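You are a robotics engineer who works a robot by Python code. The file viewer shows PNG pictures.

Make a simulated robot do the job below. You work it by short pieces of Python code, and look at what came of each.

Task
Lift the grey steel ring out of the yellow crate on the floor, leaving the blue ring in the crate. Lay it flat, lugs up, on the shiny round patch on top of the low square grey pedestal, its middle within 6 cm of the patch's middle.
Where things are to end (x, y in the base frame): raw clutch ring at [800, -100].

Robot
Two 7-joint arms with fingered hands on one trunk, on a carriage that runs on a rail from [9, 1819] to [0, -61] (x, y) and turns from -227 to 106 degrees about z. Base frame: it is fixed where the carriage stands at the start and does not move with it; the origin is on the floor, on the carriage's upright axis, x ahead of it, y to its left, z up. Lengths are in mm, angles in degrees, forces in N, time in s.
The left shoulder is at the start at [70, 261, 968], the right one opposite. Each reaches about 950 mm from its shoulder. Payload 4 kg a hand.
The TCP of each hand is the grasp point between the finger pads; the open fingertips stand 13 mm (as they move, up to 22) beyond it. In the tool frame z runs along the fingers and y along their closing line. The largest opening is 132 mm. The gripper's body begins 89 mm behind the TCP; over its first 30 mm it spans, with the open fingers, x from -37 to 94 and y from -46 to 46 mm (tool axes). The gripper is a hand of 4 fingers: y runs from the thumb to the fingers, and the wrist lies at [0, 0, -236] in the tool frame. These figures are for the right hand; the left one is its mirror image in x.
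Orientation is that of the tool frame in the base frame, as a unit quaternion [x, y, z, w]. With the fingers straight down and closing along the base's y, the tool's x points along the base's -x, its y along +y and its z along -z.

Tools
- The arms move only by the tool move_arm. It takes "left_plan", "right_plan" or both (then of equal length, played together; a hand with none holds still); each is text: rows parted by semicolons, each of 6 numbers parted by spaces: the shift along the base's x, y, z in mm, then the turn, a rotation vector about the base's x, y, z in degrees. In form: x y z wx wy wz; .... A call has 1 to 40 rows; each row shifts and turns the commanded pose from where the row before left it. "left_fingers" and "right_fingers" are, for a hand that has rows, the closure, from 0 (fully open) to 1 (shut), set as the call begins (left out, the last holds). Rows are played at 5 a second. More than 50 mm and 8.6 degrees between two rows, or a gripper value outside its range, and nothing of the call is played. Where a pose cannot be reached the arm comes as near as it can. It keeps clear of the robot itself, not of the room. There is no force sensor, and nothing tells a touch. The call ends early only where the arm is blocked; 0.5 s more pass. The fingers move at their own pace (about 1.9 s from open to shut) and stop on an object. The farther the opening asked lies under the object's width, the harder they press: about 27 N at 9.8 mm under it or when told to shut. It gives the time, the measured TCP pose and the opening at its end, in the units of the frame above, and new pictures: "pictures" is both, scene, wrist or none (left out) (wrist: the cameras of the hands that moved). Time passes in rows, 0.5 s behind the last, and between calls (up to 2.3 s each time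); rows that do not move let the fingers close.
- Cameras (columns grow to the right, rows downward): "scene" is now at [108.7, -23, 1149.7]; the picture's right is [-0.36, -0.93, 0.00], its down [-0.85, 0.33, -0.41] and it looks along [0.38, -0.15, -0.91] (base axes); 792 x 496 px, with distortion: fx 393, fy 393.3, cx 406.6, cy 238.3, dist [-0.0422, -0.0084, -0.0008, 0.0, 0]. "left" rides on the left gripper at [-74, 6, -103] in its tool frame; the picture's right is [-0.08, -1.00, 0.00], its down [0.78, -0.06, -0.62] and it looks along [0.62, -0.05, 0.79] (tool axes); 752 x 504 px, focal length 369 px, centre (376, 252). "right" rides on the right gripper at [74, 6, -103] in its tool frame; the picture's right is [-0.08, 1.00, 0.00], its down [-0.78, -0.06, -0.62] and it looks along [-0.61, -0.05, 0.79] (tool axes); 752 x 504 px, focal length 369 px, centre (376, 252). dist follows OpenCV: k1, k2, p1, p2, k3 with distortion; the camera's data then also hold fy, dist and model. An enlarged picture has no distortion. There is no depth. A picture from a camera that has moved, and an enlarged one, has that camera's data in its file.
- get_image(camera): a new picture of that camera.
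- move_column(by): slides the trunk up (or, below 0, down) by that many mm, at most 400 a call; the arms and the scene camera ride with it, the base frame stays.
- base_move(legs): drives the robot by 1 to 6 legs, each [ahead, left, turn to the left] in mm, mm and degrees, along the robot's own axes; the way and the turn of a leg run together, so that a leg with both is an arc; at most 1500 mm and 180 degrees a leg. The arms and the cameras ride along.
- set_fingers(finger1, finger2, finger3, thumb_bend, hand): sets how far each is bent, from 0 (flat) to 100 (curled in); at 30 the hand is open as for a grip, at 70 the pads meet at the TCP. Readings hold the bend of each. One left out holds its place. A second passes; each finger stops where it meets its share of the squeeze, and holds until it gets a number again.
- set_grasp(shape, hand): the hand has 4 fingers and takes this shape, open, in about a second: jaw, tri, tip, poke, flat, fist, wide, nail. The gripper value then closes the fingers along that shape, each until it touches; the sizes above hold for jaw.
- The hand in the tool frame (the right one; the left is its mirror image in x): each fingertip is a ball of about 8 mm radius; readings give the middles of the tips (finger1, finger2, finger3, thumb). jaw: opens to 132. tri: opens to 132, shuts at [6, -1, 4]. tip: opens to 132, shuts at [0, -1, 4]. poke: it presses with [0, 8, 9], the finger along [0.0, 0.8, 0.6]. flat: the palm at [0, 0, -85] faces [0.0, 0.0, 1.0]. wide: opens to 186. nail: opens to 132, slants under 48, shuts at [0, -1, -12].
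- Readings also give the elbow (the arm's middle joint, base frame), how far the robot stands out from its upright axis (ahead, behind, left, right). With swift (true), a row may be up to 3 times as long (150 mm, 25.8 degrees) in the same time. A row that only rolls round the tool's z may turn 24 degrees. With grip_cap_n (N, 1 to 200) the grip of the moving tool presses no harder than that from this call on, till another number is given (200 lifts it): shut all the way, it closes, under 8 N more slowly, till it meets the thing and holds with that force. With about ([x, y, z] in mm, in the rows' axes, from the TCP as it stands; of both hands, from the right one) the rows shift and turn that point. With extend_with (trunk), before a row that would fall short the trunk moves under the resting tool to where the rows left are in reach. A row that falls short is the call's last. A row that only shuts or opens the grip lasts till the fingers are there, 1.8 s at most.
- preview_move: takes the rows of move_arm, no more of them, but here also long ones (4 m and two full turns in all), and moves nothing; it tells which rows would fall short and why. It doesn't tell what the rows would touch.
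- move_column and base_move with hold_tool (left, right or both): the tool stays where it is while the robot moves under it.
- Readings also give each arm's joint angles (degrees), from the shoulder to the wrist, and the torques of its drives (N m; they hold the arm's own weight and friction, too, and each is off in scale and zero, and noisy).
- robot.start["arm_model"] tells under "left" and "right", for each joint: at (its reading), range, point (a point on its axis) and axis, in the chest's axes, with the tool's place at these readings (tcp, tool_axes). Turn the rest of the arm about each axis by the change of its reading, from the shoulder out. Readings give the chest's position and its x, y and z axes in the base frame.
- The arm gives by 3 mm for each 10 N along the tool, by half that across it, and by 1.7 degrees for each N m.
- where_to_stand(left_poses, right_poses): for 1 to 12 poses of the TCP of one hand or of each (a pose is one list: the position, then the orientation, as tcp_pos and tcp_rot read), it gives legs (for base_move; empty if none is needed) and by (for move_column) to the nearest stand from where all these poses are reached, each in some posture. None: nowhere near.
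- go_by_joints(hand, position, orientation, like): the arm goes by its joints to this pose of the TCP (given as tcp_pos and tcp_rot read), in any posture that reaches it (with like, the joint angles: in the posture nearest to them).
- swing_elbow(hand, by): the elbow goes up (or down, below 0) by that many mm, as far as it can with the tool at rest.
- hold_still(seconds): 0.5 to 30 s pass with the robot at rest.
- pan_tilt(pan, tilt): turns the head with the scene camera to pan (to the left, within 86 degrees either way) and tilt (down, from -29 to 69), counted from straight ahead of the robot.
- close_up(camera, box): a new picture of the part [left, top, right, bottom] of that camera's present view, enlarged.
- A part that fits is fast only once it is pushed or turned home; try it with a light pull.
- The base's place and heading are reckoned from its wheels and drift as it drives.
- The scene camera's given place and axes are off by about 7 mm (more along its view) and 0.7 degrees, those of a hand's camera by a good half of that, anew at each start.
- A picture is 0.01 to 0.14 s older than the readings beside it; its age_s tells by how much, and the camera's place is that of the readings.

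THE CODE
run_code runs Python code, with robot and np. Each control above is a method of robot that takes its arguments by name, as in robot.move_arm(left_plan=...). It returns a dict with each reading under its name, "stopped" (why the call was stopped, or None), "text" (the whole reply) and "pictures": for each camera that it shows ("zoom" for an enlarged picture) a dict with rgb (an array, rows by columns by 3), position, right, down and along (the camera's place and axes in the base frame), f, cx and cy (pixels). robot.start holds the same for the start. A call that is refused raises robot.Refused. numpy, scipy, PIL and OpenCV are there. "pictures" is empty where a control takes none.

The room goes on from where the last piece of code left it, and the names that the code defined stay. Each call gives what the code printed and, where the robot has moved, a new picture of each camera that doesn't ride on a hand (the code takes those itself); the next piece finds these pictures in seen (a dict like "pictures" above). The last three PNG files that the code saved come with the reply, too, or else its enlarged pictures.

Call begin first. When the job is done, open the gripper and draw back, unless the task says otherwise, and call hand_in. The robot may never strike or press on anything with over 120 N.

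Request:
begin()

```text
The code runs in /workdir/runs/start0.
t: 0.0
left_tcp_pos: [535.8, -29.1, 434.6]
left_tcp_rot: [-0.001, 1.0, 0.001, 0.0]
left_width: 132.0
left_shape: jaw
left_bend: [30.0, 30.0, 30.0, 30.0]
left_fingertips: [[-23.3, 73.6, 4.7], [-0.3, 74.0, 5.6], [22.4, 74.2, 5.9], [0.2, -75.4, 3.4]]
left_joint angles: [28.3, -10.5, -47.2, 70.4, 13.9, -97.1, 138.3]
left_joint torques: [17.08, -7.58, 2.18, 6.98, -0.94, -0.32, -0.04]
left_elbow: [257.0, 169.8, 662.6]
right_tcp_pos: [305.5, -375.2, 430.8]
right_tcp_rot: [0.0, 1.0, 0.0, 0.0]
right_width: 131.8
right_shape: jaw
right_bend: [30.0, 30.0, 30.0, 30.0]
right_fingertips: [[22.7, 74.1, 5.5], [0.1, 73.6, 5.1], [-22.9, 74.1, 5.4], [0.0, -75.0, 3.9]]
right_joint angles: [-6.9, 65.1, -45.3, 129.2, 35.0, -72.7, -32.6]
right_joint torques: [4.83, 11.52, 4.53, 4.98, -0.8, 0.05, 0.06]
right_elbow: [70.8, -589.8, 790.1]
trunk travel left (down, up): [-446.0, 494.0]
robot x, y, heading: [1.8, 0.7, 0.0]
stands out: [635.0, 218.0, 2030.0, 670.0]
chest position: [-0.4, 0.8, 967.6]
chest axes: [[1.0, 0.0, 0.0], [0.0, 1.0, 0.0], [0.0, 0.0, 1.0]]
head pan, tilt: [-21.4, 65.9]
at 0 s; pictures: scene
```

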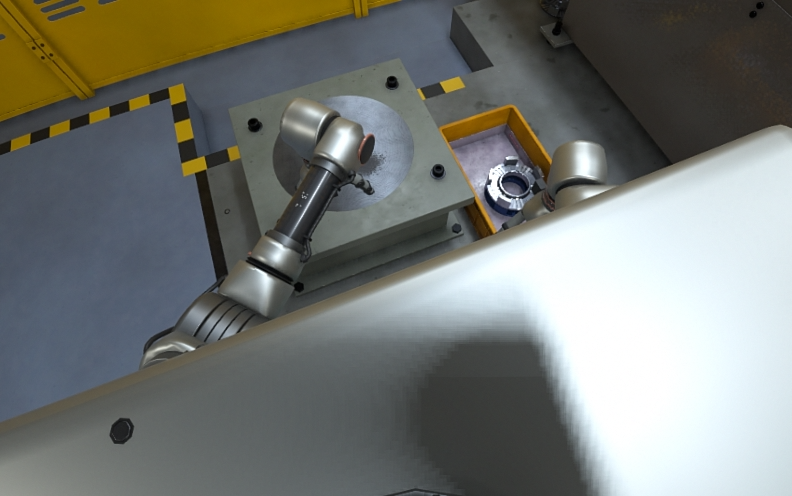

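```python
from PIL import Image
import json
print({k:v for k,v in robot.start.items() if k not in('pictures','text')})
def save(p,name):
    Image.fromarray(p['rgb']).save(name)
def info(p): return {k:(np.round(v,4).tolist() if isinstance(v,np.ndarray) else v) for k,v in p.items() if k!='rgb'}
r=robot.close_up(camera='scene',box=[420,80,620,260]); z0=r['pictures']['zoom']; save(z0,'z0.png'); print(info(z0))
r=robot.get_image(camera='right'); pr=r['pictures']['right']; save(pr,'r.png'); print(info(pr))
r=robot.get_image(camera='left'); pl=r['pictures']['left']; save(pl,'l.png'); print(info(pl))
print(info(robot.start['pictures']['scene']))
```

```text
{'stopped': None, 't': 0.0, 'left_tcp_pos': [535.8, -29.1, 434.6], 'left_tcp_rot': [-0.001, 1.0, 0.001, 0.0], 'left_width': 132.0, 'left_shape': 'jaw', 'left_bend': [30.0, 30.0, 30.0, 30.0], 'left_fingertips': [[-23.3, 73.6, 4.7], [-0.3, 74.0, 5.6], [22.4, 74.2, 5.9], [0.2, -75.4, 3.4]], 'left_joint angles': [28.3, -10.5, -47.2, 70.4, 13.9, -97.1, 138.3], 'left_joint torques': [17.08, -7.58, 2.18, 6.98, -0.94, -0.32, -0.04], 'left_elbow': [257.0, 169.8, 662.6], 'right_tcp_pos': [305.5, -375.2, 430.8], 'right_tcp_rot': [0.0, 1.0, 0.0, 0.0], 'right_width': 131.8, 'right_shape': 'jaw', 'right_bend': [30.0, 30.0, 30.0, 30.0], 'right_fingertips': [[22.7, 74.1, 5.5], [0.1, 73.6, 5.1], [-22.9, 74.1, 5.4], [0.0, -75.0, 3.9]], 'right_joint angles': [-6.9, 65.1, -45.3, 129.2, 35.0, -72.7, -32.6], 'right_joint torques': [4.83, 11.52, 4.53, 4.98, -0.8, 0.05, 0.06], 'right_elbow': [70.8, -589.8, 790.1], 'trunk travel left (down, up)': [-446.0, 494.0], 'robot x, y, heading': [1.8, 0.7, 0.0], 'stands out': [635.0, 218.0, 2030.0, 670.0], 'chest position': [-0.4, 0.8, 967.6], 'chest axes': [[1.0, 0.0, 0.0], [0.0, 1.0, 0.0], [0.0, 0.0, 1.0]],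 'head pan, tilt': [-21.4, 65.9], 'arm_model': {'left': {'at': [28.29, -10.51, -47.17, 70.36, 13.91, -97.14, 138.26], 'range': [[-66.0, 170.0], [-23.0, 147.0], [-147.0, 147.0], [2.0, 144.0], [-164.0, 164.0], [-115.0, 115.0], [-172.0, 172.0]], 'point': [[70.0, 187.9, 0.0], [70.0, 261.0, 0.0], [122.1, 240.6, -96.8], [260.4, 170.5, -308.8], [338.4, 94.4, -325.9], [535.1, -28.9, -298.2], [535.1, -28.8, -353.2]], 'axis': [[0.0, -1.0, 0.0], [0.8806, 0.0, 0.4739], [-0.466, 0.1824, 0.8658], [-0.7046, -0.6684, -0.2383], [-0.6607, 0.7404, -0.1233], [-0.7461, -0.6658, 0.0003], [0.0009, -0.0005, 1.0]], 'slides': [False, False, False, False, False, False, False], 'tcp': [534.9, -28.7, -534.6], 'tool_axes': [[-1.0, -0.0001, 0.0009], [-0.0001, 1.0, 0.0005], [-0.0009, 0.0005, -1.0]]}, 'right': {'at': [-6.93, 65.08, -45.25, 129.15, 35.02, -72.7, -32.63], 'range': [[-66.0, 170.0], [-23.0, 147.0], [-147.0, 147.0], [2.0, 144.0], [-164.0, 164.0], [-115.0, 115.0], [-172.0, 172.0]], 'point': [[70.0, -187.9, 0.0], [70.0, -261.0, 0.0], [64.3, -362.4, -46.8], [70.5, -589.6, -178.5], [135.9, -520.6, -234.5], [305.9, -374.6, -301.4], [305.9, -374.7, -356.4]], 'axis': [[0.0, -1.0, 0.0], [-0.9927, 0.0, 0.1207], [-0.0509, -0.9069, -0.4182], [0.7821, -0.2966, 0.548], [0.5137, 0.8047, -0.2976], [0.8429, -0.5381, 0.0001], [-0.0001, -0.0004, -1.0]], 'slides': [False, False, False, False, False, False, False], 'tcp': [305.9, -374.7, -537.7], 'tool_axes': [[-1.0, -0.0013, 0.0001], [-0.0013, 1.0, -0.0004], [-0.0001, -0.0004, -1.0]]}}}
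{'position': [108.7, -23.0, 1149.7], 'right': [-0.3643, -0.9313, 0.0], 'down': [-0.8498, 0.3325, -0.409], 'along': [0.3809, -0.149, -0.9125], 'f': 1066.7, 'cx': 81.8, 'cy': 438.1, 'age_s': 0.044}
{'position': [233.8, -367.2, 534.3], 'right': [0.0764, 0.9971, -0.0007], 'down': [0.7856, -0.0598, 0.6158], 'along': [0.614, -0.0475, -0.7878], 'f': 369.2, 'cx': 376.0, 'cy': 252.0, 'age_s': 0.026}
{'position': [608.9, -21.6, 536.9], 'right': [0.078, -0.997, -0.0006], 'down': [-0.7843, -0.0618, 0.6173], 'along': [-0.6154, -0.0477, -0.7867], 'f': 369.2, 'cx': 376.0, 'cy': 252.0, 'age_s': 0.043}
{'position': [108.7, -23.0, 1149.7], 'right': [-0.3643, -0.9313, 0.0], 'down': [-0.8498, 0.3325, -0.409], 'along': [0.3809, -0.149, -0.9125], 'f': 393.0, 'cx': 406.6, 'cy': 238.3, 'fy': 393.3, 'dist': [-0.0422, -0.0084, -0.0008, 0.0, 0.0], 'model': 'radial', 'age_s': 0.044}
at 0 s; pictures: z0.png, r.png, l.png
```

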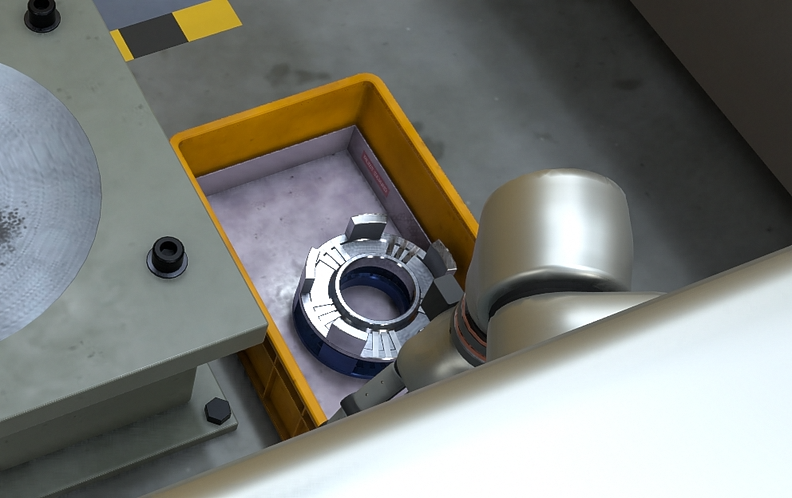

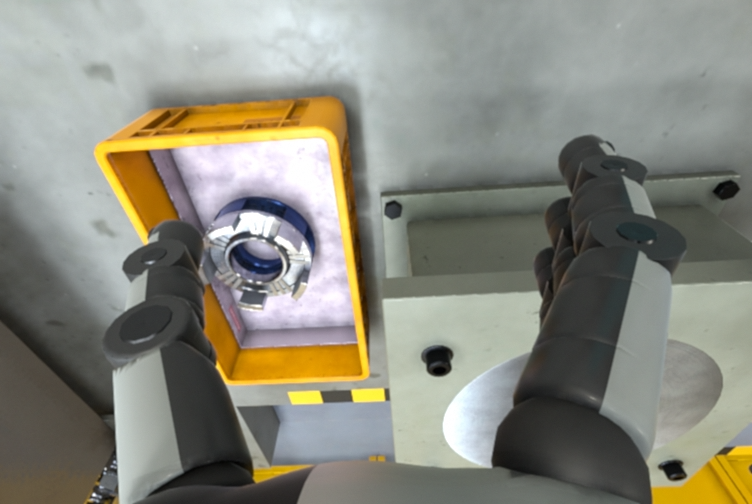

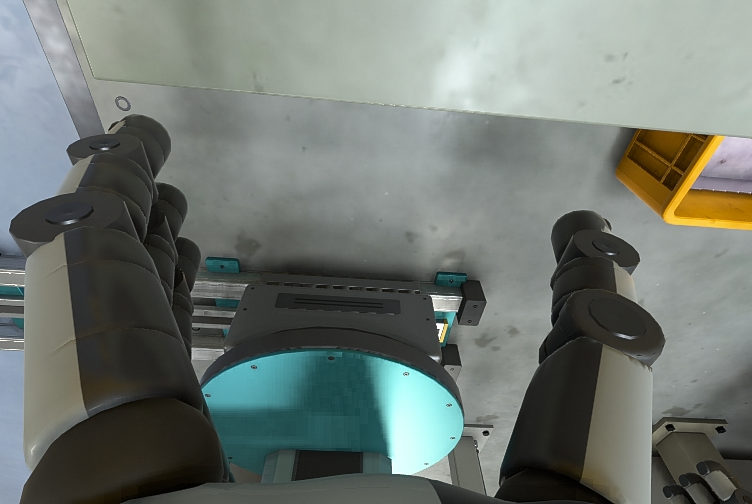

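```python
import cv2
def ray(p,u,v):
    if 'dist' in p:
        K=np.array([[p['f'],0,p['cx']],[0,p.get('fy',p['f']),p['cy']],[0,0,1]])
        x,y=cv2.undistortPoints(np.array([[[u,v]]],float),K,np.array(p['dist'],float))[0,0]
    else:
        x=(u-p['cx'])/p['f']; y=(v-p['cy'])/p['f']
    d=x*np.array(p['right'])+y*np.array(p['down'])+np.array(p['along'])
    return np.array(p['position'],float), d/np.linalg.norm(d)
def onz(p,u,v,z):
    o,d=ray(p,u,v); return o+d*(z-o[2])/d[2]
def tri(*obs):
    A=np.zeros((3,3));b=np.zeros(3);rs=[]
    for p,u,v in obs:
        o,d=ray(p,u,v); M=np.eye(3)-np.outer(d,d); A+=M;b+=M@o; rs.append((o,M))
    X=np.linalg.solve(A,b)
    return np.round(X,1),[round(float(np.linalg.norm(M@(X-o))),1) for o,M in rs]
def proj(p,X):
    X=np.atleast_2d(np.array(X,float))-np.array(p['position'])
    c=np.stack([X@np.array(p['right']),X@np.array(p['down']),X@np.array(p['along'])],1)
    if 'dist' in p:
        K=np.array([[p['f'],0,p['cx']],[0,p.get('fy',p['f']),p['cy']],[0,0,1]])
        return cv2.projectPoints(c,np.zeros(3),np.zeros(3),K,np.array(p['dist'],float))[0][:,0]
    return np.stack([p['cx']+p['f']*c[:,0]/c[:,2],p['cy']+p['f']*c[:,1]/c[:,2]],1)
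r=robot.close_up(camera='scene',box=[465,140,570,230]); z1=r['pictures']['zoom']; save(z1,'z1.png'); print(info(z1))
r=robot.close_up(camera='right',box=[180,185,340,320]); z2=r['pictures']['zoom']; save(z2,'z2.png'); print(info(z2))
r=robot.close_up(camera='scene',box=[210,50,490,300]); z3=r['pictures']['zoom']; save(z3,'z3.png'); print(info(z3))
```

```text
{'position': [108.7, -23.0, 1149.7], 'right': [-0.3643, -0.9313, 0.0], 'down': [-0.8498, 0.3325, -0.409], 'along': [0.3809, -0.149, -0.9125], 'f': 2153.2, 'cx': -216.5, 'cy': 543.3, 'age_s': 0.044}
{'position': [233.8, -367.2, 534.3], 'right': [0.0764, 0.9971, -0.0007], 'down': [0.7856, -0.0598, 0.6158], 'along': [0.614, -0.0475, -0.7878], 'f': 1378.3, 'cx': 809.1, 'cy': 250.1, 'age_s': 0.026}
{'position': [108.7, -23.0, 1149.7], 'right': [-0.3643, -0.9313, 0.0], 'down': [-0.8498, 0.3325, -0.409], 'along': [0.3809, -0.149, -0.9125], 'f': 768.4, 'cx': 510.0, 'cy': 375.9, 'age_s': 0.044}
at 0 s; pictures: z1.png, z2.png, z3.png
```

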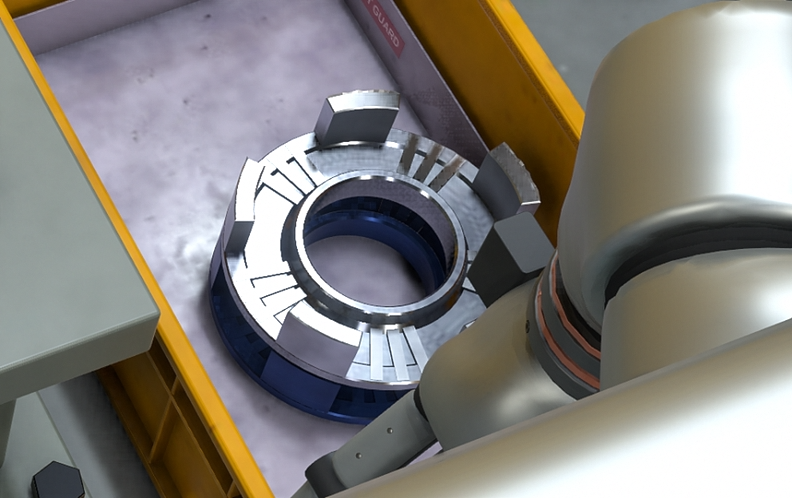

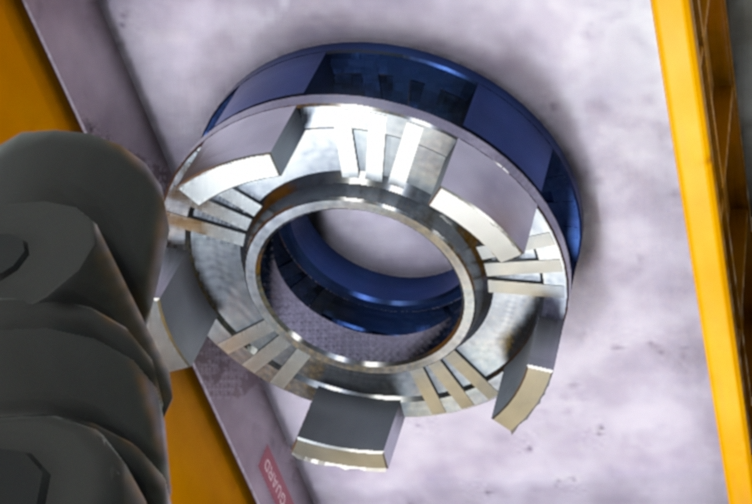

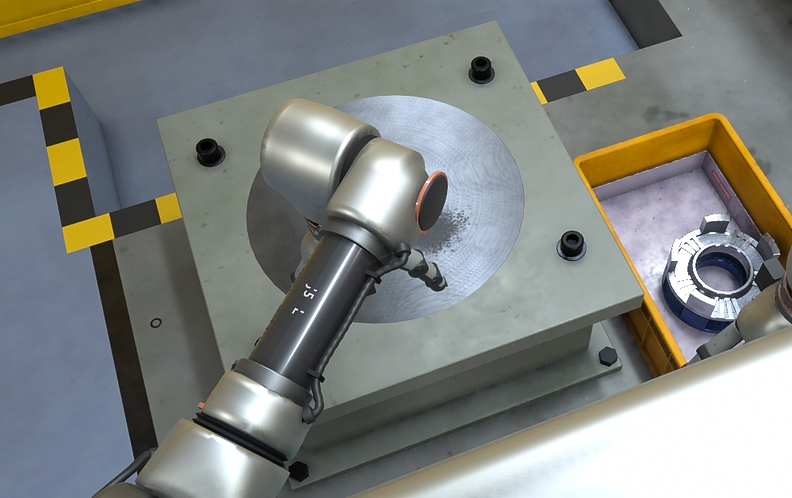

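```python
ps=robot.start['pictures']['scene']
print('hub',tri((z1,381,243),(z2,362,286)))
# crate far corners at the rim
print('crate far left',tri((z0,172,138),(pr,367,378)))
print('crate far right',tri((z0,372,73),(pr,222,383)))
print('ped near right corner top',tri((z0,267,324),(pr,383,297)))
print('bolt near right',tri((z0,168,248),(pr,438,367)))
print('bolt far left?',tri((z3,208,147),(pr,675,471)))
print('base bolt',tri((z0,218,411),(pr,393,210)))
print('lug far tops',tri((z1,399,93),(z2,296,455)),tri((z1,327,98),(z2,387,470)))
```

```text
hub (array([ 622.7, -606.8,   43.9]), [2.5, 2.5])
crate far left (array([ 868.2, -435.6,  119.6]), [2.4, 2.4])
crate far right (array([ 886.3, -729.4,  101.5]), [5.2, 5.2])
ped near right corner top (array([ 537. , -384.9,  233.9]), [3.4, 3.4])
bolt near right (array([ 641. , -321.9,  257.8]), [2.5, 2.5])
bolt far left? (array([987.5, 110.7, 255.3]), [0.4, 0.4])
base bolt (array([ 549.7, -365.5,   25.7]), [2.8, 2.8])
lug far tops (array([ 700.3, -652.6,   72.7]), [1.5, 1.5]) (array([ 711.9, -610. ,   74.5]), [1.0, 1.0])
at 0 s; pictures: none, as the robot has not moved
```

```python
r=robot.pan_tilt(pan=-50,tilt=40); save(r['pictures']['scene'],'a.png')
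r=robot.pan_tilt(pan=40,tilt=40); save(r['pictures']['scene'],'b.png')
r=robot.pan_tilt(pan=-25,tilt=52); save(r['pictures']['scene'],'c.png'); print(r['text'])
```

```text
t: 5.1
left_tcp_pos: [535.8, -29.1, 434.6]
left_tcp_rot: [-0.001, 1.0, 0.001, -0.001]
left_width: 132.0
left_shape: jaw
left_bend: [30.0, 30.0, 30.0, 30.0]
left_fingertips: [[-23.3, 73.6, 4.7], [-0.3, 74.0, 5.6], [22.4, 74.2, 5.9], [0.2, -75.4, 3.4]]
left_joint angles: [28.3, -10.5, -47.2, 70.4, 13.9, -97.1, 138.3]
left_joint torques: [17.45, -7.79, 2.43, 6.79, -0.97, -0.3, -0.11]
left_elbow: [257.0, 169.8, 662.6]
right_tcp_pos: [305.5, -375.2, 430.8]
right_tcp_rot: [0.0, 1.0, 0.0, 0.0]
right_width: 131.8
right_shape: jaw
right_bend: [30.0, 30.0, 30.0, 30.0]
right_fingertips: [[22.7, 74.1, 5.5], [0.1, 73.6, 5.1], [-22.9, 74.1, 5.4], [0.0, -75.0, 3.9]]
right_joint angles: [-6.9, 65.1, -45.3, 129.2, 35.0, -72.7, -32.6]
right_joint torques: [5.15, 11.49, 4.43, 5.18, -0.81, 0.03, 0.03]
right_elbow: [70.8, -589.8, 790.1]
trunk travel left (down, up): [-446.0, 494.0]
robot x, y, heading: [1.8, 0.7, 0.0]
stands out: [635.0, 219.0, 2030.0, 670.0]
chest position: [-0.4, 0.8, 967.6]
chest axes: [[1.0, 0.0, 0.0], [0.0, 1.0, 0.0], [0.0, 0.0, 1.0]]
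head pan, tilt: [-24.9, 51.9]
at 5 s; pictures: scene, a.png, b.png, c.png
```

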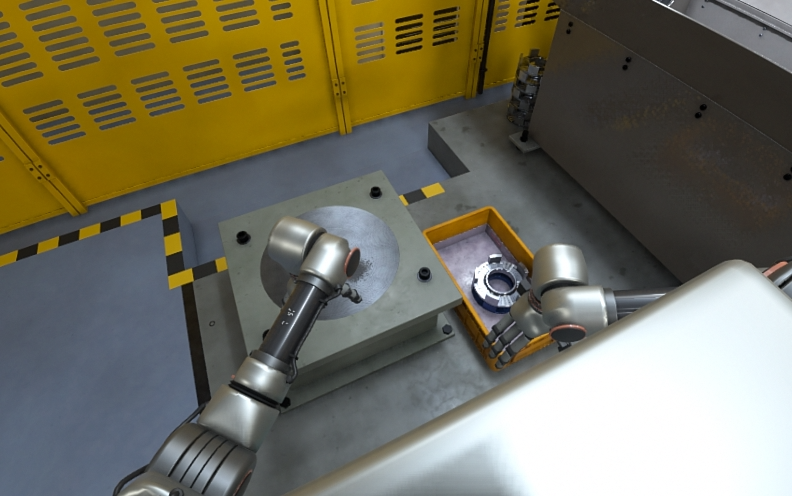

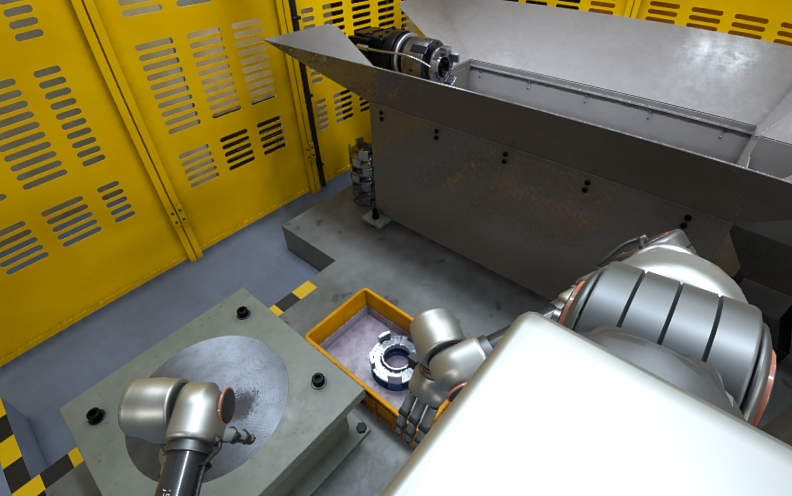

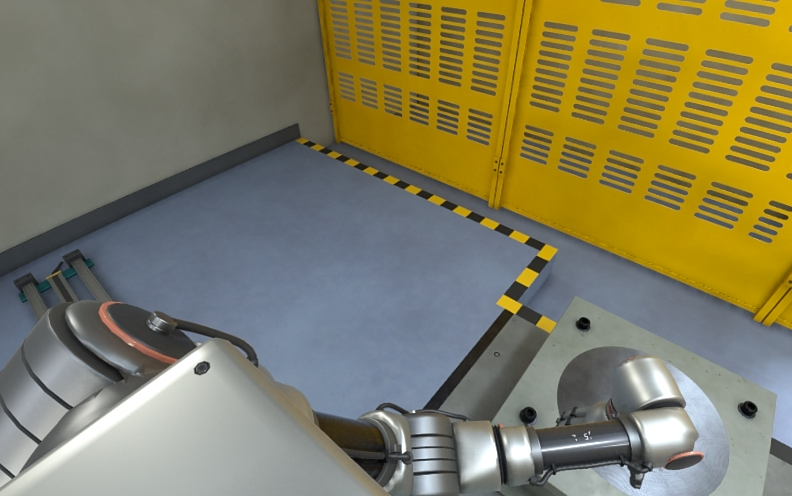

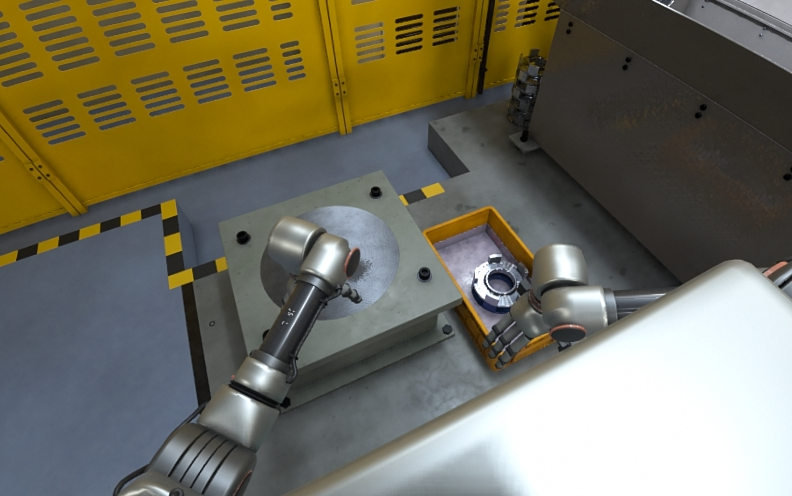

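```python
from scipy.spatial.transform import Rotation as R
def rows(d,w=(0,0,0),step=40,ang=7):
    d=np.array(d,float);w=np.array(w,float)
    n=int(max(1,np.ceil(np.linalg.norm(d)/step),np.ceil(np.linalg.norm(w)/ang)))
    return [list(d/n)+list(w/n)]*n
def plan(rs): return '; '.join(' '.join(f'{x:.3f}' for x in r) for r in rs)
def brief(r,h='right'):
    print('t',r['t'],'stopped',r['stopped'])
    for k in ['tcp_pos','tcp_rot','width','bend','joint angles','joint torques','elbow']: print(' ',h,k,r.get(h+'_'+k))
    print('  chest',r['chest position'],r['robot x, y, heading'])
pl_=plan(rows([0,100,120])+rows([-60,400,100]))
print(robot.preview_move(left_plan=pl_)['text'])
```

```text
every row is in reach
left fingertips at the last pose, as now bent (base frame): [[497.0, 546.0, 649.0], [474.0, 546.0, 649.0], [451.0, 546.0, 649.0], [474.0, 396.0, 650.0]]
at 5 s; pictures: scene
```

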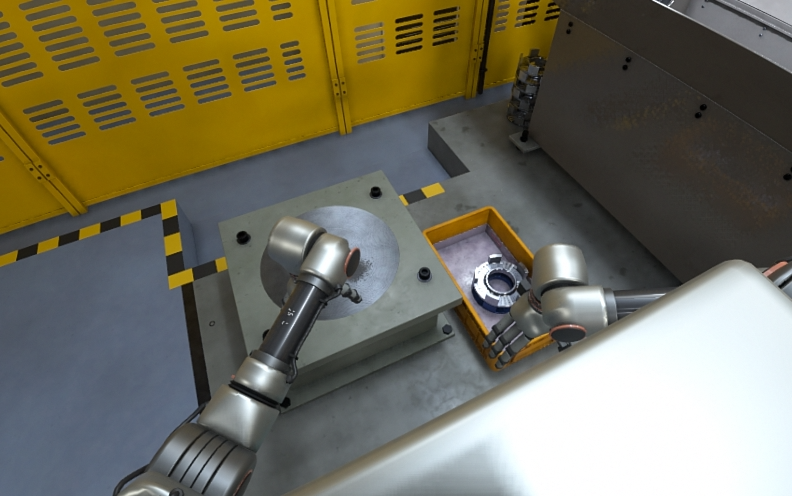

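```python
r=robot.move_arm(left_plan=pl_); brief(r,'left')
S1=robot.get_image(camera='scene')['pictures']['scene']
pr_=plan(rows([130,-200,0]))
print(robot.preview_move(right_plan=pr_)['text'])
r=robot.move_arm(right_plan=pr_,pictures='wrist'); brief(r); W1=r['pictures']['right']; save(W1,'w1.png')
```

```text
t 8.5 stopped None
  left tcp_pos [474.0, 471.3, 657.4]
  left tcp_rot [-0.001, 1.0, 0.0, 0.0]
  left width 132.0
  left bend [30.0, 30.0, 30.0, 30.0]
  left joint angles [33.1, 72.9, -37.6, 120.8, 76.1, -94.4, 130.2]
  left joint torques [13.57, 13.89, 8.64, 1.24, -1.07, -0.37, -0.06]
  left elbow [159.1, 608.2, 872.9]
  chest [-0.5, 0.9, 968.0] [1.8, 0.7, 0.0]
every row is in reach
right fingertips at the last pose, as now bent (base frame): [[413.0, -501.0, 425.0], [436.0, -501.0, 425.0], [459.0, -500.0, 425.0], [436.0, -650.0, 427.0]]
t 10.2 stopped None
  right tcp_pos [437.2, -571.6, 427.5]
  right tcp_rot [-0.001, 1.0, 0.002, 0.0]
  right width 131.8
  right bend [30.0, 30.0, 30.0, 30.0]
  right joint angles [11.3, 66.2, -40.0, 94.6, 62.5, -66.8, -69.1]
  right joint torques [9.57, 15.67, 7.05, 2.42, -0.81, 0.1, 0.01]
  right elbow [126.6, -593.9, 807.1]
  chest [-0.5, 0.8, 968.1] [1.8, 0.7, 0.0]
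at 10 s; pictures: scene, w1.png
```

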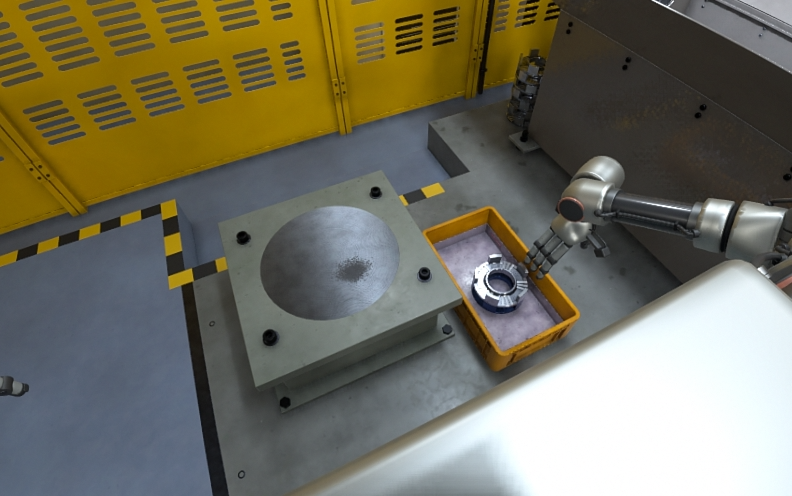

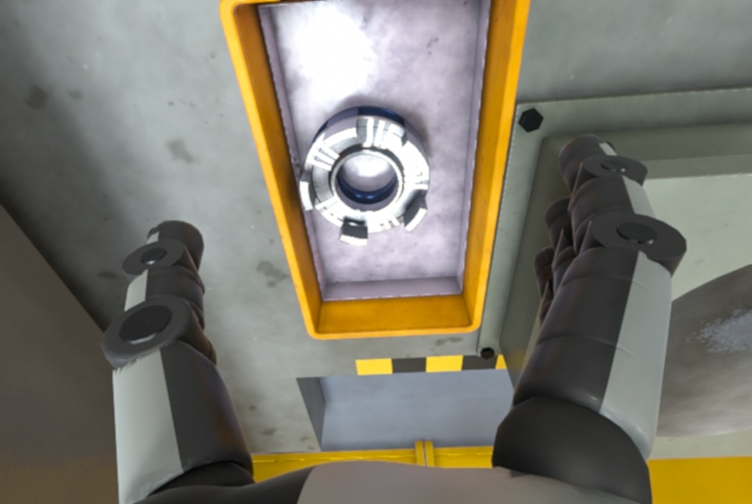

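```python
r=robot.close_up(camera='right',box=[270,95,470,255]); Z1=r['pictures']['zoom']; save(Z1,'Z1.png'); print(info(Z1))
r=robot.close_up(camera='scene',box=[450,245,560,320]); ZS=r['pictures']['zoom']; save(ZS,'ZS.png'); print(info(ZS))
print('hub',tri((W1,367,177),(z2,362,286)))
print('far left crate',tri((W1,477,330),(pr,367,378)),'far right',tri((W1,311,336),(pr,222,383)))
```

```text
{'position': [364.2, -565.6, 531.4], 'right': [0.0766, 0.997, 0.0043], 'down': [0.7857, -0.063, 0.6154], 'along': [0.6138, -0.0438, -0.7882], 'f': 1162.9, 'cx': 394.9, 'cy': 494.5, 'age_s': 0.023}
{'position': [122.6, -33.8, 1167.7], 'right': [-0.4212, -0.907, 0.0], 'down': [-0.7139, 0.3315, -0.6168], 'along': [0.5594, -0.2598, -0.7871], 'f': 2584.9, 'cx': -255.8, 'cy': -43.9, 'age_s': 0.042}
hub (array([ 594.9, -591.5,   72.5]), [3.7, 3.7])
far left crate (array([ 859. , -432.5,  124.7]), [0.6, 0.6]) far right (array([ 842. , -709.2,  132.8]), [0.5, 0.5])
at 10 s; pictures: Z1.png, ZS.png
```

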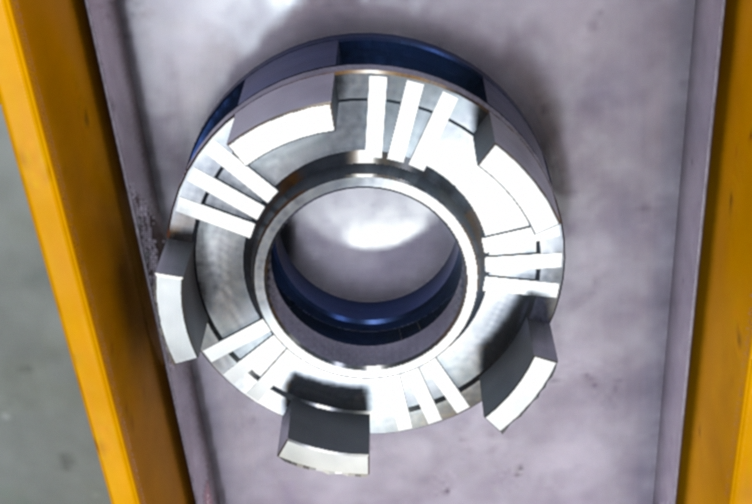

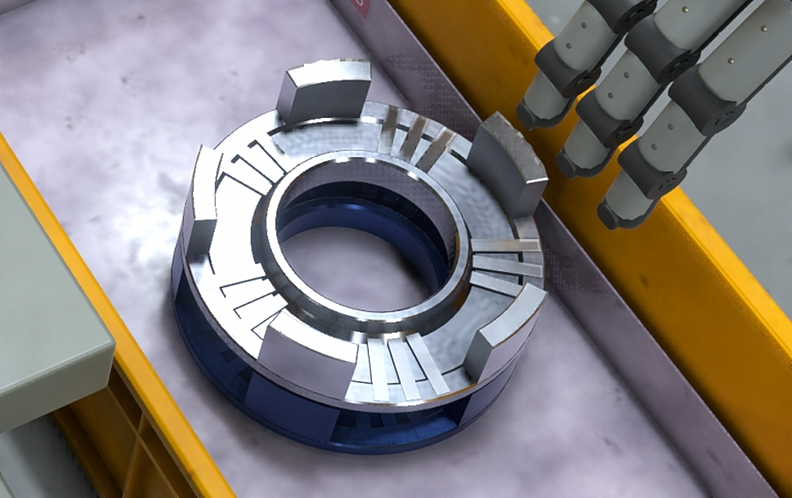

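```python
r=robot.move_column(by=-170); brief(r); brief(r,'left')
r=robot.get_image(camera='right'); W2=r['pictures']['right']; save(W2,'w2.png')
c=proj(W2,[595,-591,72])[0]; print(c)
r=robot.close_up(camera='right',box=[int(c[0]-130),int(c[1]-110),int(c[0]+130),int(c[1]+110)]); Z2=r['pictures']['zoom']; save(Z2,'Z2.png'); print(info(Z2))
```

```text
t 12.8 stopped None
  right tcp_pos [437.1, -572.1, 257.2]
  right tcp_rot [-0.001, 1.0, 0.0, 0.0]
  right width 131.8
  right bend [30.0, 30.0, 30.0, 30.0]
  right joint angles [11.0, 66.2, -39.6, 94.7, 62.1, -67.0, -68.9]
  right joint torques [10.15, 15.39, 6.75, 2.58, -0.81, 0.14, -0.04]
  right elbow [124.0, -593.5, 637.8]
  chest [0.6, 0.5, 798.3] [1.8, 0.7, 0.0]
t 12.8 stopped None
  left tcp_pos [475.1, 471.1, 485.8]
  left tcp_rot [-0.001, 1.0, 0.001, 0.0]
  left width 132.0
  left bend [30.0, 30.0, 30.0, 30.0]
  left joint angles [33.7, 73.0, -38.4, 120.7, 76.2, -94.3, 130.3]
  left joint torques [12.55, 14.3, 8.72, 0.74, -1.01, -0.28, -0.08]
  left elbow [160.3, 614.9, 706.0]
  chest [0.6, 0.5, 798.3] [1.8, 0.7, 0.0]
[370.37171566 257.41495275]
{'position': [363.6, -567.0, 360.9], 'right': [0.0776, 0.997, -0.0011], 'down': [0.7858, -0.0605, 0.6156], 'along': [0.6137, -0.0486, -0.7881], 'f': 845.8, 'cx': 389.7, 'cy': 240.5, 'age_s': 0.026}
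at 13 s; pictures: scene, w2.png, Z2.png
```

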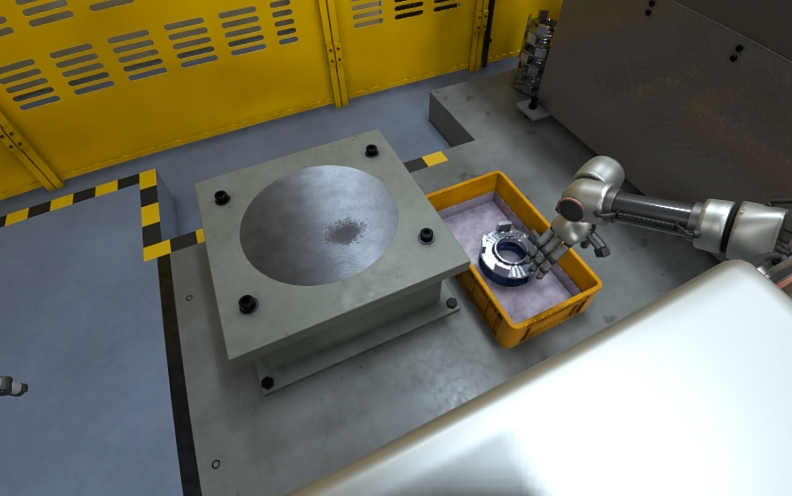

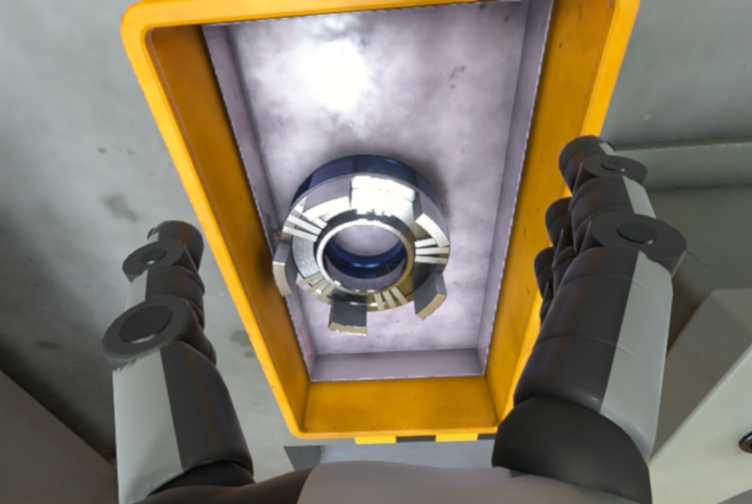

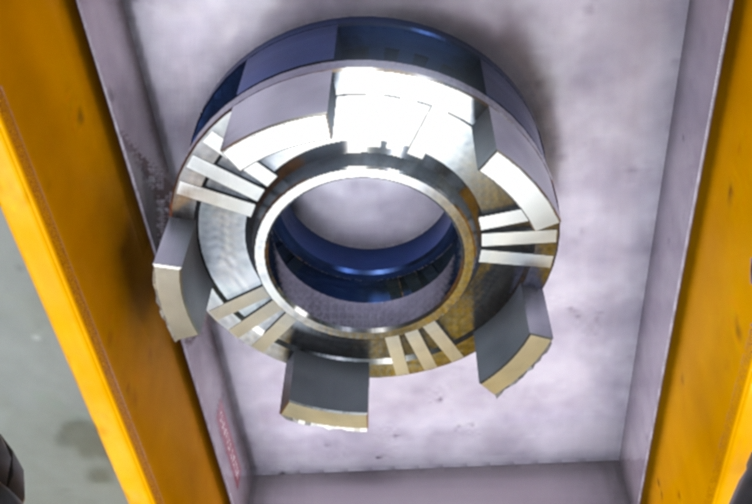

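```python
F={'A_ol':((281,414),(279,456),(293,453)),'A_or':((367,431),(368,474),(386,470)),'A_il':((288,402),(288,440),(298,437)),'A_ir':((367,413),(368,454),(383,452)),
'A_bl':((293,351),(291,399),(318,390)),'A_br':((369,364),(370,413),(402,403)),
'B_il':((481,383),(486,417),(494,418)),'B_ol':((497,396),(502,432),(512,432)),'B_ir':((532,334),(535,357),(530,367)),'B_or':((552,339),(556,362),(552,371)),
'C_i1':((480,170),(479,165),(432,203)),'C_o1':((497,151),(495,146),(441,188)),'C_i2':((538,229),(537,233),(507,262)),'C_o2':((560,223),(559,226),(524,252)),
'D_o1':((221,151),(228,145),(180,188)),'D_i1':((240,170),(246,165),(198,205)),'D_i2':((330,137),(333,129),(277,175)),'D_o2':((326,114),(330,104),(271,153)),
'E_o1':((153,264),(156,273)),'E_i1':((180,268),(182,278)),'E_i2':((196,334),(196,357)),'E_o2':((175,341),(175,363))}
P={}
for k,v in F.items():
    P[k],e=tri(*[(p,)+uv for p,uv in zip((Z2,Z1,z2),v)]); print(k,P[k],e)
def fitc(pts):
    pts=np.array(pts)[:,:2]; A=np.c_[2*pts,np.ones(len(pts))]; s=np.linalg.lstsq(A,(pts**2).sum(1),rcond=None)[0]
    return np.round(s[:2],1),round(float(np.sqrt(s[2]+s[0]**2+s[1]**2)),1)
print(fitc([P[k] for k in P if '_o' in k]),fitc([P[k] for k in P if '_i' in k]))
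for z in (60,65,70,75,80):
    print(z,[fitc([onz(p,u,v,z) for u,v in pts]) for p,pts in ((Z2,[(254,250),(475,245),(365,167),(365,338)]),(Z1,[(254,275),(480,272),(367,176),(367,377)]),(z2,[(245,268),(478,300),(352,197),(372,375)]))])
```

```text
A_ol [ 686.  -645.1   83.1] [1.7, 1.3, 1.2]
A_or [ 698.3 -603.4   85.8] [1.4, 1.2, 0.9]
A_il [ 676.8 -639.9   83.1] [1.8, 1.6, 0.5]
A_ir [ 688.2 -602.5   83.4] [1.5, 1.2, 1.2]
A_bl [ 676.4 -640.3   49.8] [2.2, 1.5, 2.1]
A_br [ 687.8 -601.8   50.4] [1.8, 1.5, 1.9]
B_il [ 671.5 -546.    82.6] [1.3, 1.3, 0.8]
B_ol [ 678.9 -538.8   84.8] [1.2, 1.1, 0.8]
B_ir [ 640.4 -522.8   83.1] [1.3, 0.9, 1.1]
B_or [ 643.6 -513.6   83.4] [1.1, 1.0, 0.9]
C_i1 [ 549.5 -545.    82. ] [1.3, 1.0, 0.8]
C_o1 [ 540.9 -538.7   83.8] [1.8, 1.2, 1.1]
C_i2 [ 581.7 -521.4   81.1] [1.5, 0.8, 1.6]
C_o2 [ 578.1 -512.8   81.8] [1.0, 1.1, 0.4]
D_o1 [ 532.9 -644.    83.3] [2.2, 1.1, 1.5]
D_i1 [ 540.2 -637.8   86. ] [2.0, 1.2, 1.1]
D_i2 [ 528.6 -601.6   85.5] [1.8, 1.1, 1.1]
D_o2 [ 519.6 -601.9   83.3] [1.8, 1.1, 1.0]
E_o1 [ 584.5 -683.7   84.5] [1.6, 1.6]
E_i1 [ 588.5 -673.4   83.2] [1.5, 1.5]
E_i2 [ 627.5 -674.7   83.5] [1.7, 1.7]
E_o2 [ 627.5 -683.7   87.3] [1.7, 1.7]
(array([ 609.4, -596.7]), 89.9) (array([ 609.1, -596.7]), 80.0)
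60 [(array([ 608. , -597.7]), 50.6), (array([ 609.5, -594.9]), 50.4), (array([ 611.3, -596.6]), 51.5)]
65 [(array([ 603.9, -597.2]), 49.7), (array([ 606.9, -594.6]), 49.9), (array([ 607.3, -594.2]), 50.9)]
70 [(array([ 599.8, -596.7]), 48.9), (array([ 604.3, -594.3]), 49.4), (array([ 603.3, -591.8]), 50.4)]
75 [(array([ 595.8, -596.2]), 48.1), (array([ 601.7, -594. ]), 48.8), (array([ 599.3, -589.4]), 49.9)]
80 [(array([ 591.7, -595.7]), 47.2), (array([ 599.1, -593.7]), 48.3), (array([ 595.4, -587. ]), 49.3)]
at 13 s; pictures: none, as the robot has not moved
```

```python
def hz(name):
    p=robot.get_image(camera='scene')['pictures']['scene']
    c=proj(p,np.array(last['right_tcp_pos'])+[0,0,40])[0]
    z=robot.close_up(camera='scene',box=[int(c[0]-80),int(c[1]-55),int(c[0]+80),int(c[1]+55)])['pictures']['zoom']; save(z,name); return z
last=robot.set_grasp(shape='wide',hand='right'); print(last['right_bend'],last['right_fingertips'],last['right_width'])
hz('wide.png')
save(robot.get_image(camera='right')['pictures']['right'],'wide_w.png')
for b in (20,10,0):
    last=robot.set_fingers(finger1=b,finger2=b,finger3=b,thumb_bend=b,hand='right'); print(b,last['right_bend'],last['right_fingertips'],last['right_width'])
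hz('b0.png')
```

```text
[3.0, 3.0, 3.0, 0.0] [[22.9, 101.9, -12.0], [-0.8, 102.7, -12.0], [-22.6, 102.7, -12.3], [-0.4, -100.5, -15.1]] 185.0
20 [20.0, 20.0, 20.0, 19.0] [[22.8, 83.6, 0.1], [0.1, 84.0, -0.6], [-23.6, 84.3, -0.6], [0.2, -86.5, -2.5]] 156.7
10 [11.0, 11.0, 11.0, 13.0] [[23.4, 94.0, -5.2], [-0.4, 93.5, -4.9], [-23.5, 94.4, -5.0], [0.4, -90.0, -4.7]] 170.3
0 [0.0, 0.0, 0.0, 2.0] [[23.4, 102.8, -13.1], [-1.0, 103.4, -13.2], [-23.5, 103.0, -11.9], [0.3, -94.1, -8.2]] 183.8
at 17 s; pictures: scene, wide.png, wide_w.png, b0.png
```

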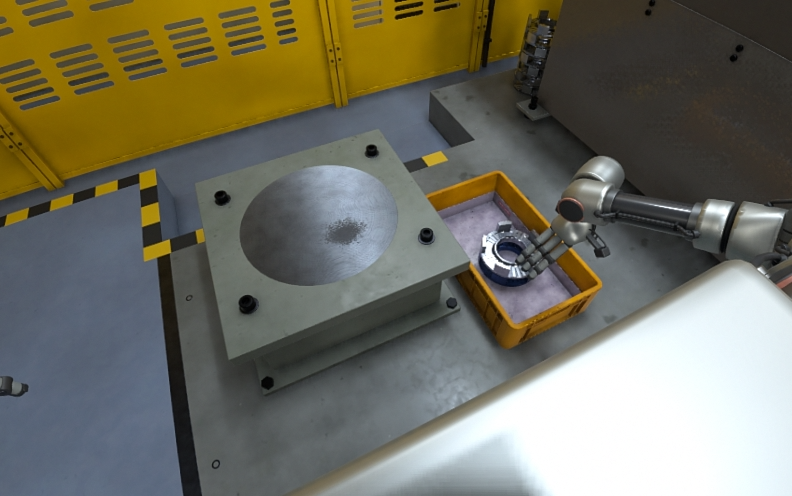

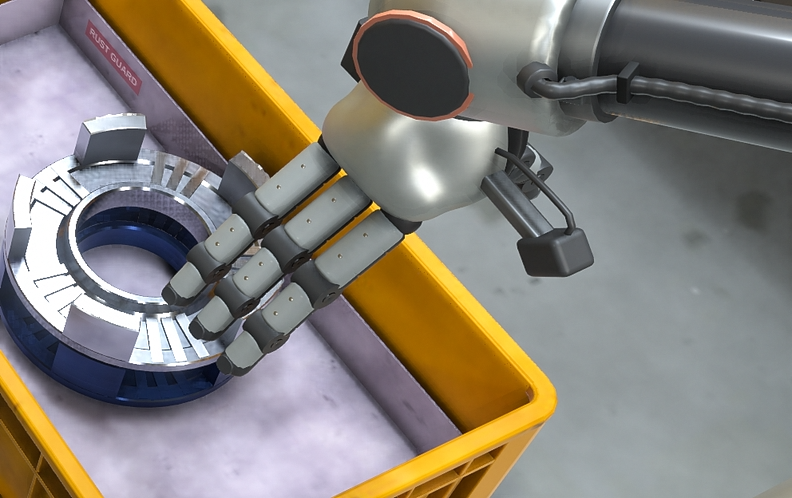

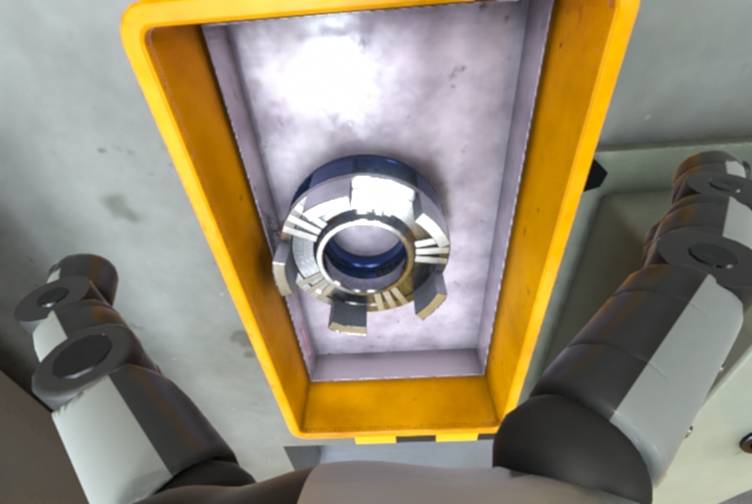

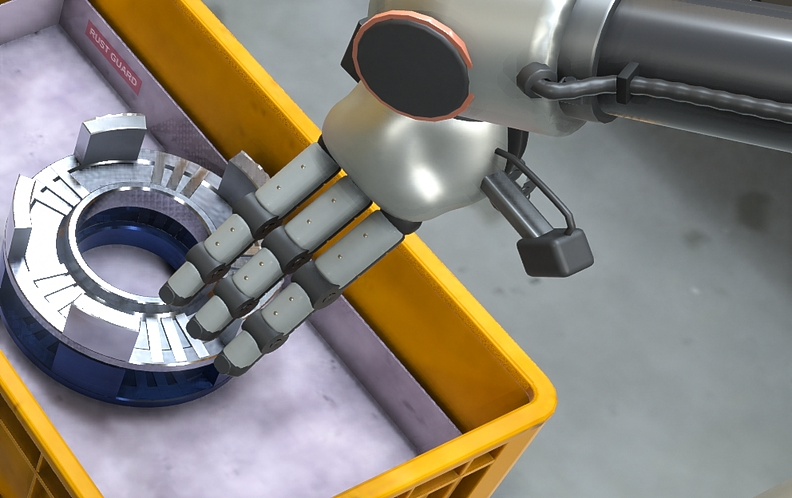

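```python
last=robot.set_grasp(shape='jaw',hand='right'); print(last['right_bend'],last['right_fingertips'],last['right_width'])
Z3=robot.close_up(camera='right',box=[300,195,430,300])['pictures']['zoom']; save(Z3,'Z3.png'); print(info(Z3))
p=robot.get_image(camera='scene')['pictures']['scene']
c=proj(p,[609,-597,55])[0]
Z4=robot.close_up(camera='scene',box=[int(c[0]-66),int(c[1]-41),int(c[0]+66),int(c[1]+41)])['pictures']['zoom']; save(Z4,'Z4.png'); print(info(Z4))
```

```text
[29.0, 29.0, 29.0, 20.0] [[23.8, 75.7, 5.1], [-0.1, 74.8, 4.7], [-22.5, 74.9, 4.7], [0.1, -76.7, 3.2]] 132.1
{'position': [363.6, -567.0, 360.5], 'right': [0.0777, 0.997, -0.0012], 'down': [0.7857, -0.0605, 0.6157], 'along': [0.6138, -0.0489, -0.788], 'f': 1772.1, 'cx': 428.8, 'cy': 273.6, 'age_s': 0.019}
{'position': [122.8, -33.8, 997.4], 'right': [-0.4211, -0.907, 0.0], 'down': [-0.714, 0.3315, -0.6167], 'along': [0.5593, -0.2597, -0.7872], 'f': 2330.1, 'cx': -215.7, 'cy': 154.5, 'age_s': 0.038}
at 18 s; pictures: scene, Z3.png, Z4.png
```

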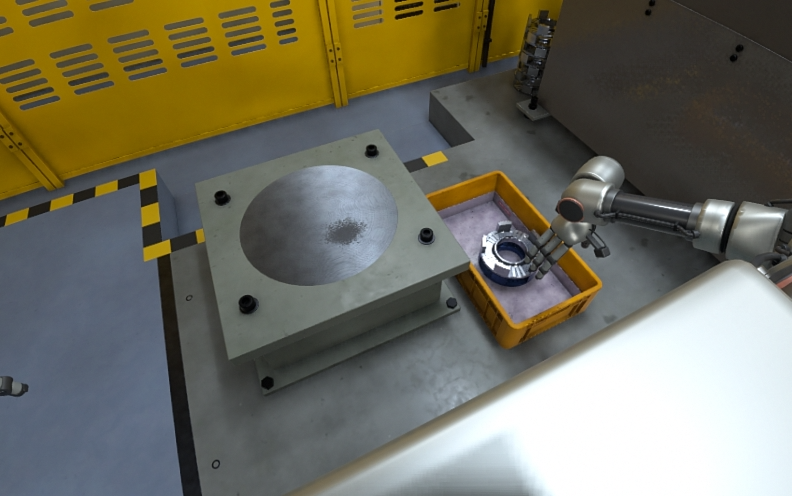

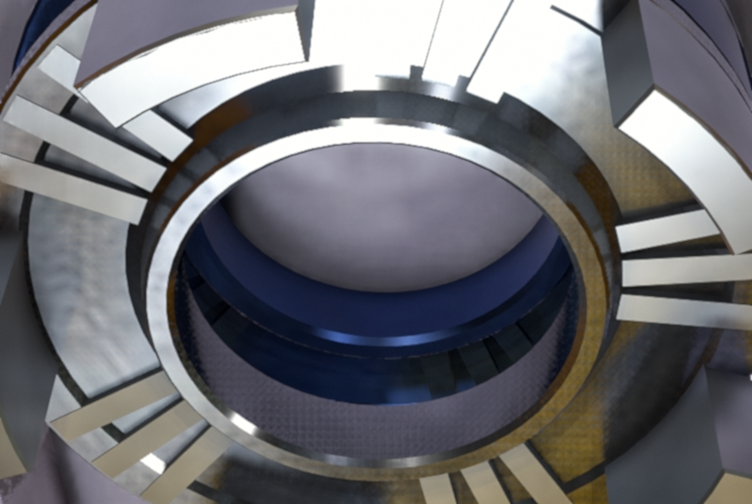

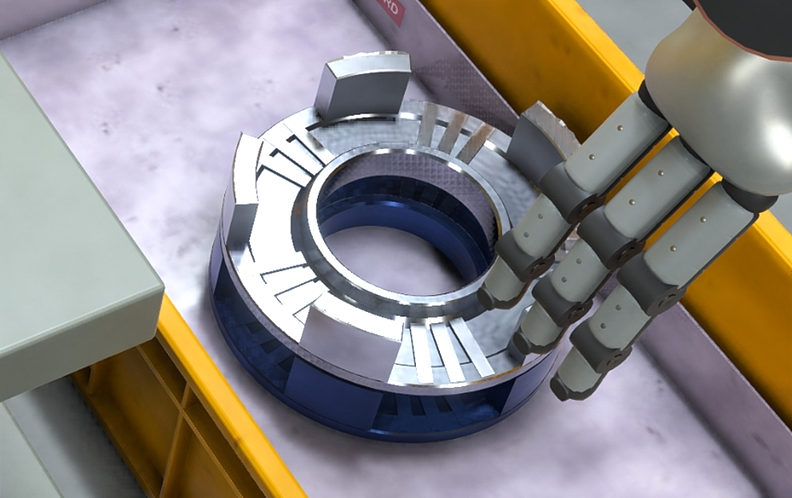

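```python
from scipy.optimize import least_squares
def circ(c,r,z,n=200):
    a=np.linspace(0,2*np.pi,n); return np.c_[c[0]+r*np.cos(a),c[1]+r*np.sin(a),np.full(n,z)]
def overlay(p,cs,name,s=2):
    im=cv2.resize(p['rgb'],None,fx=s,fy=s,interpolation=cv2.INTER_CUBIC)
    for pts,col in cs:
        for u,v in proj(p,pts): cv2.circle(im,(int(u*s),int(v*s)),1,col,-1)
    Image.fromarray(im).save(name)
top_o=[(370,118),(147,290),(608,290),(378,480),(200,180),(560,185)]
top_i=[(372,142),(167,295),(586,295),(378,467)]
foot=[(340,64),(127,255),(565,135),(215,108),(620,240)]
bore_b=[(385,404),(235,355),(540,345)]
for z in (56,58,60,62): print('top',z,fitc([onz(Z3,u,v,z) for u,v in top_o]),fitc([onz(Z3,u,v,z) for u,v in top_i]))
for z in (40,43,46,49): print('foot',z,fitc([onz(Z3,u,v,z) for u,v in foot]))
C=(608.5,-597.5)
overlay(Z3,[(circ(C,50.5,59),(255,0,0)),(circ(C,50.5,45),(0,255,0)),(circ(C,45,40),(0,255,255))],'o1.png')
overlay(Z2,[(circ(C,50.5,59),(255,0,0)),(circ(C,90,48),(0,255,0)),(circ(C,90,40),(0,255,255)),(circ(C,90,0),(255,0,255))],'o2.png')
```

```text
top 56 (array([ 611. , -597.8]), 51.5) (array([ 611.9, -598.3]), 46.5)
top 58 (array([ 609.4, -597.6]), 51.1) (array([ 610.3, -598.1]), 46.2)
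top 60 (array([ 607.8, -597.4]), 50.8) (array([ 608.6, -597.9]), 45.9)
top 62 (array([ 606.2, -597.2]), 50.4) (array([ 607. , -597.7]), 45.6)
foot 40 (array([ 612.7, -599.2]), 56.6)
foot 43 (array([ 610.4, -598.9]), 56.1)
foot 46 (array([ 608.1, -598.6]), 55.5)
foot 49 (array([ 605.7, -598.3]), 55.0)
at 18 s; pictures: o1.png, o2.png
```

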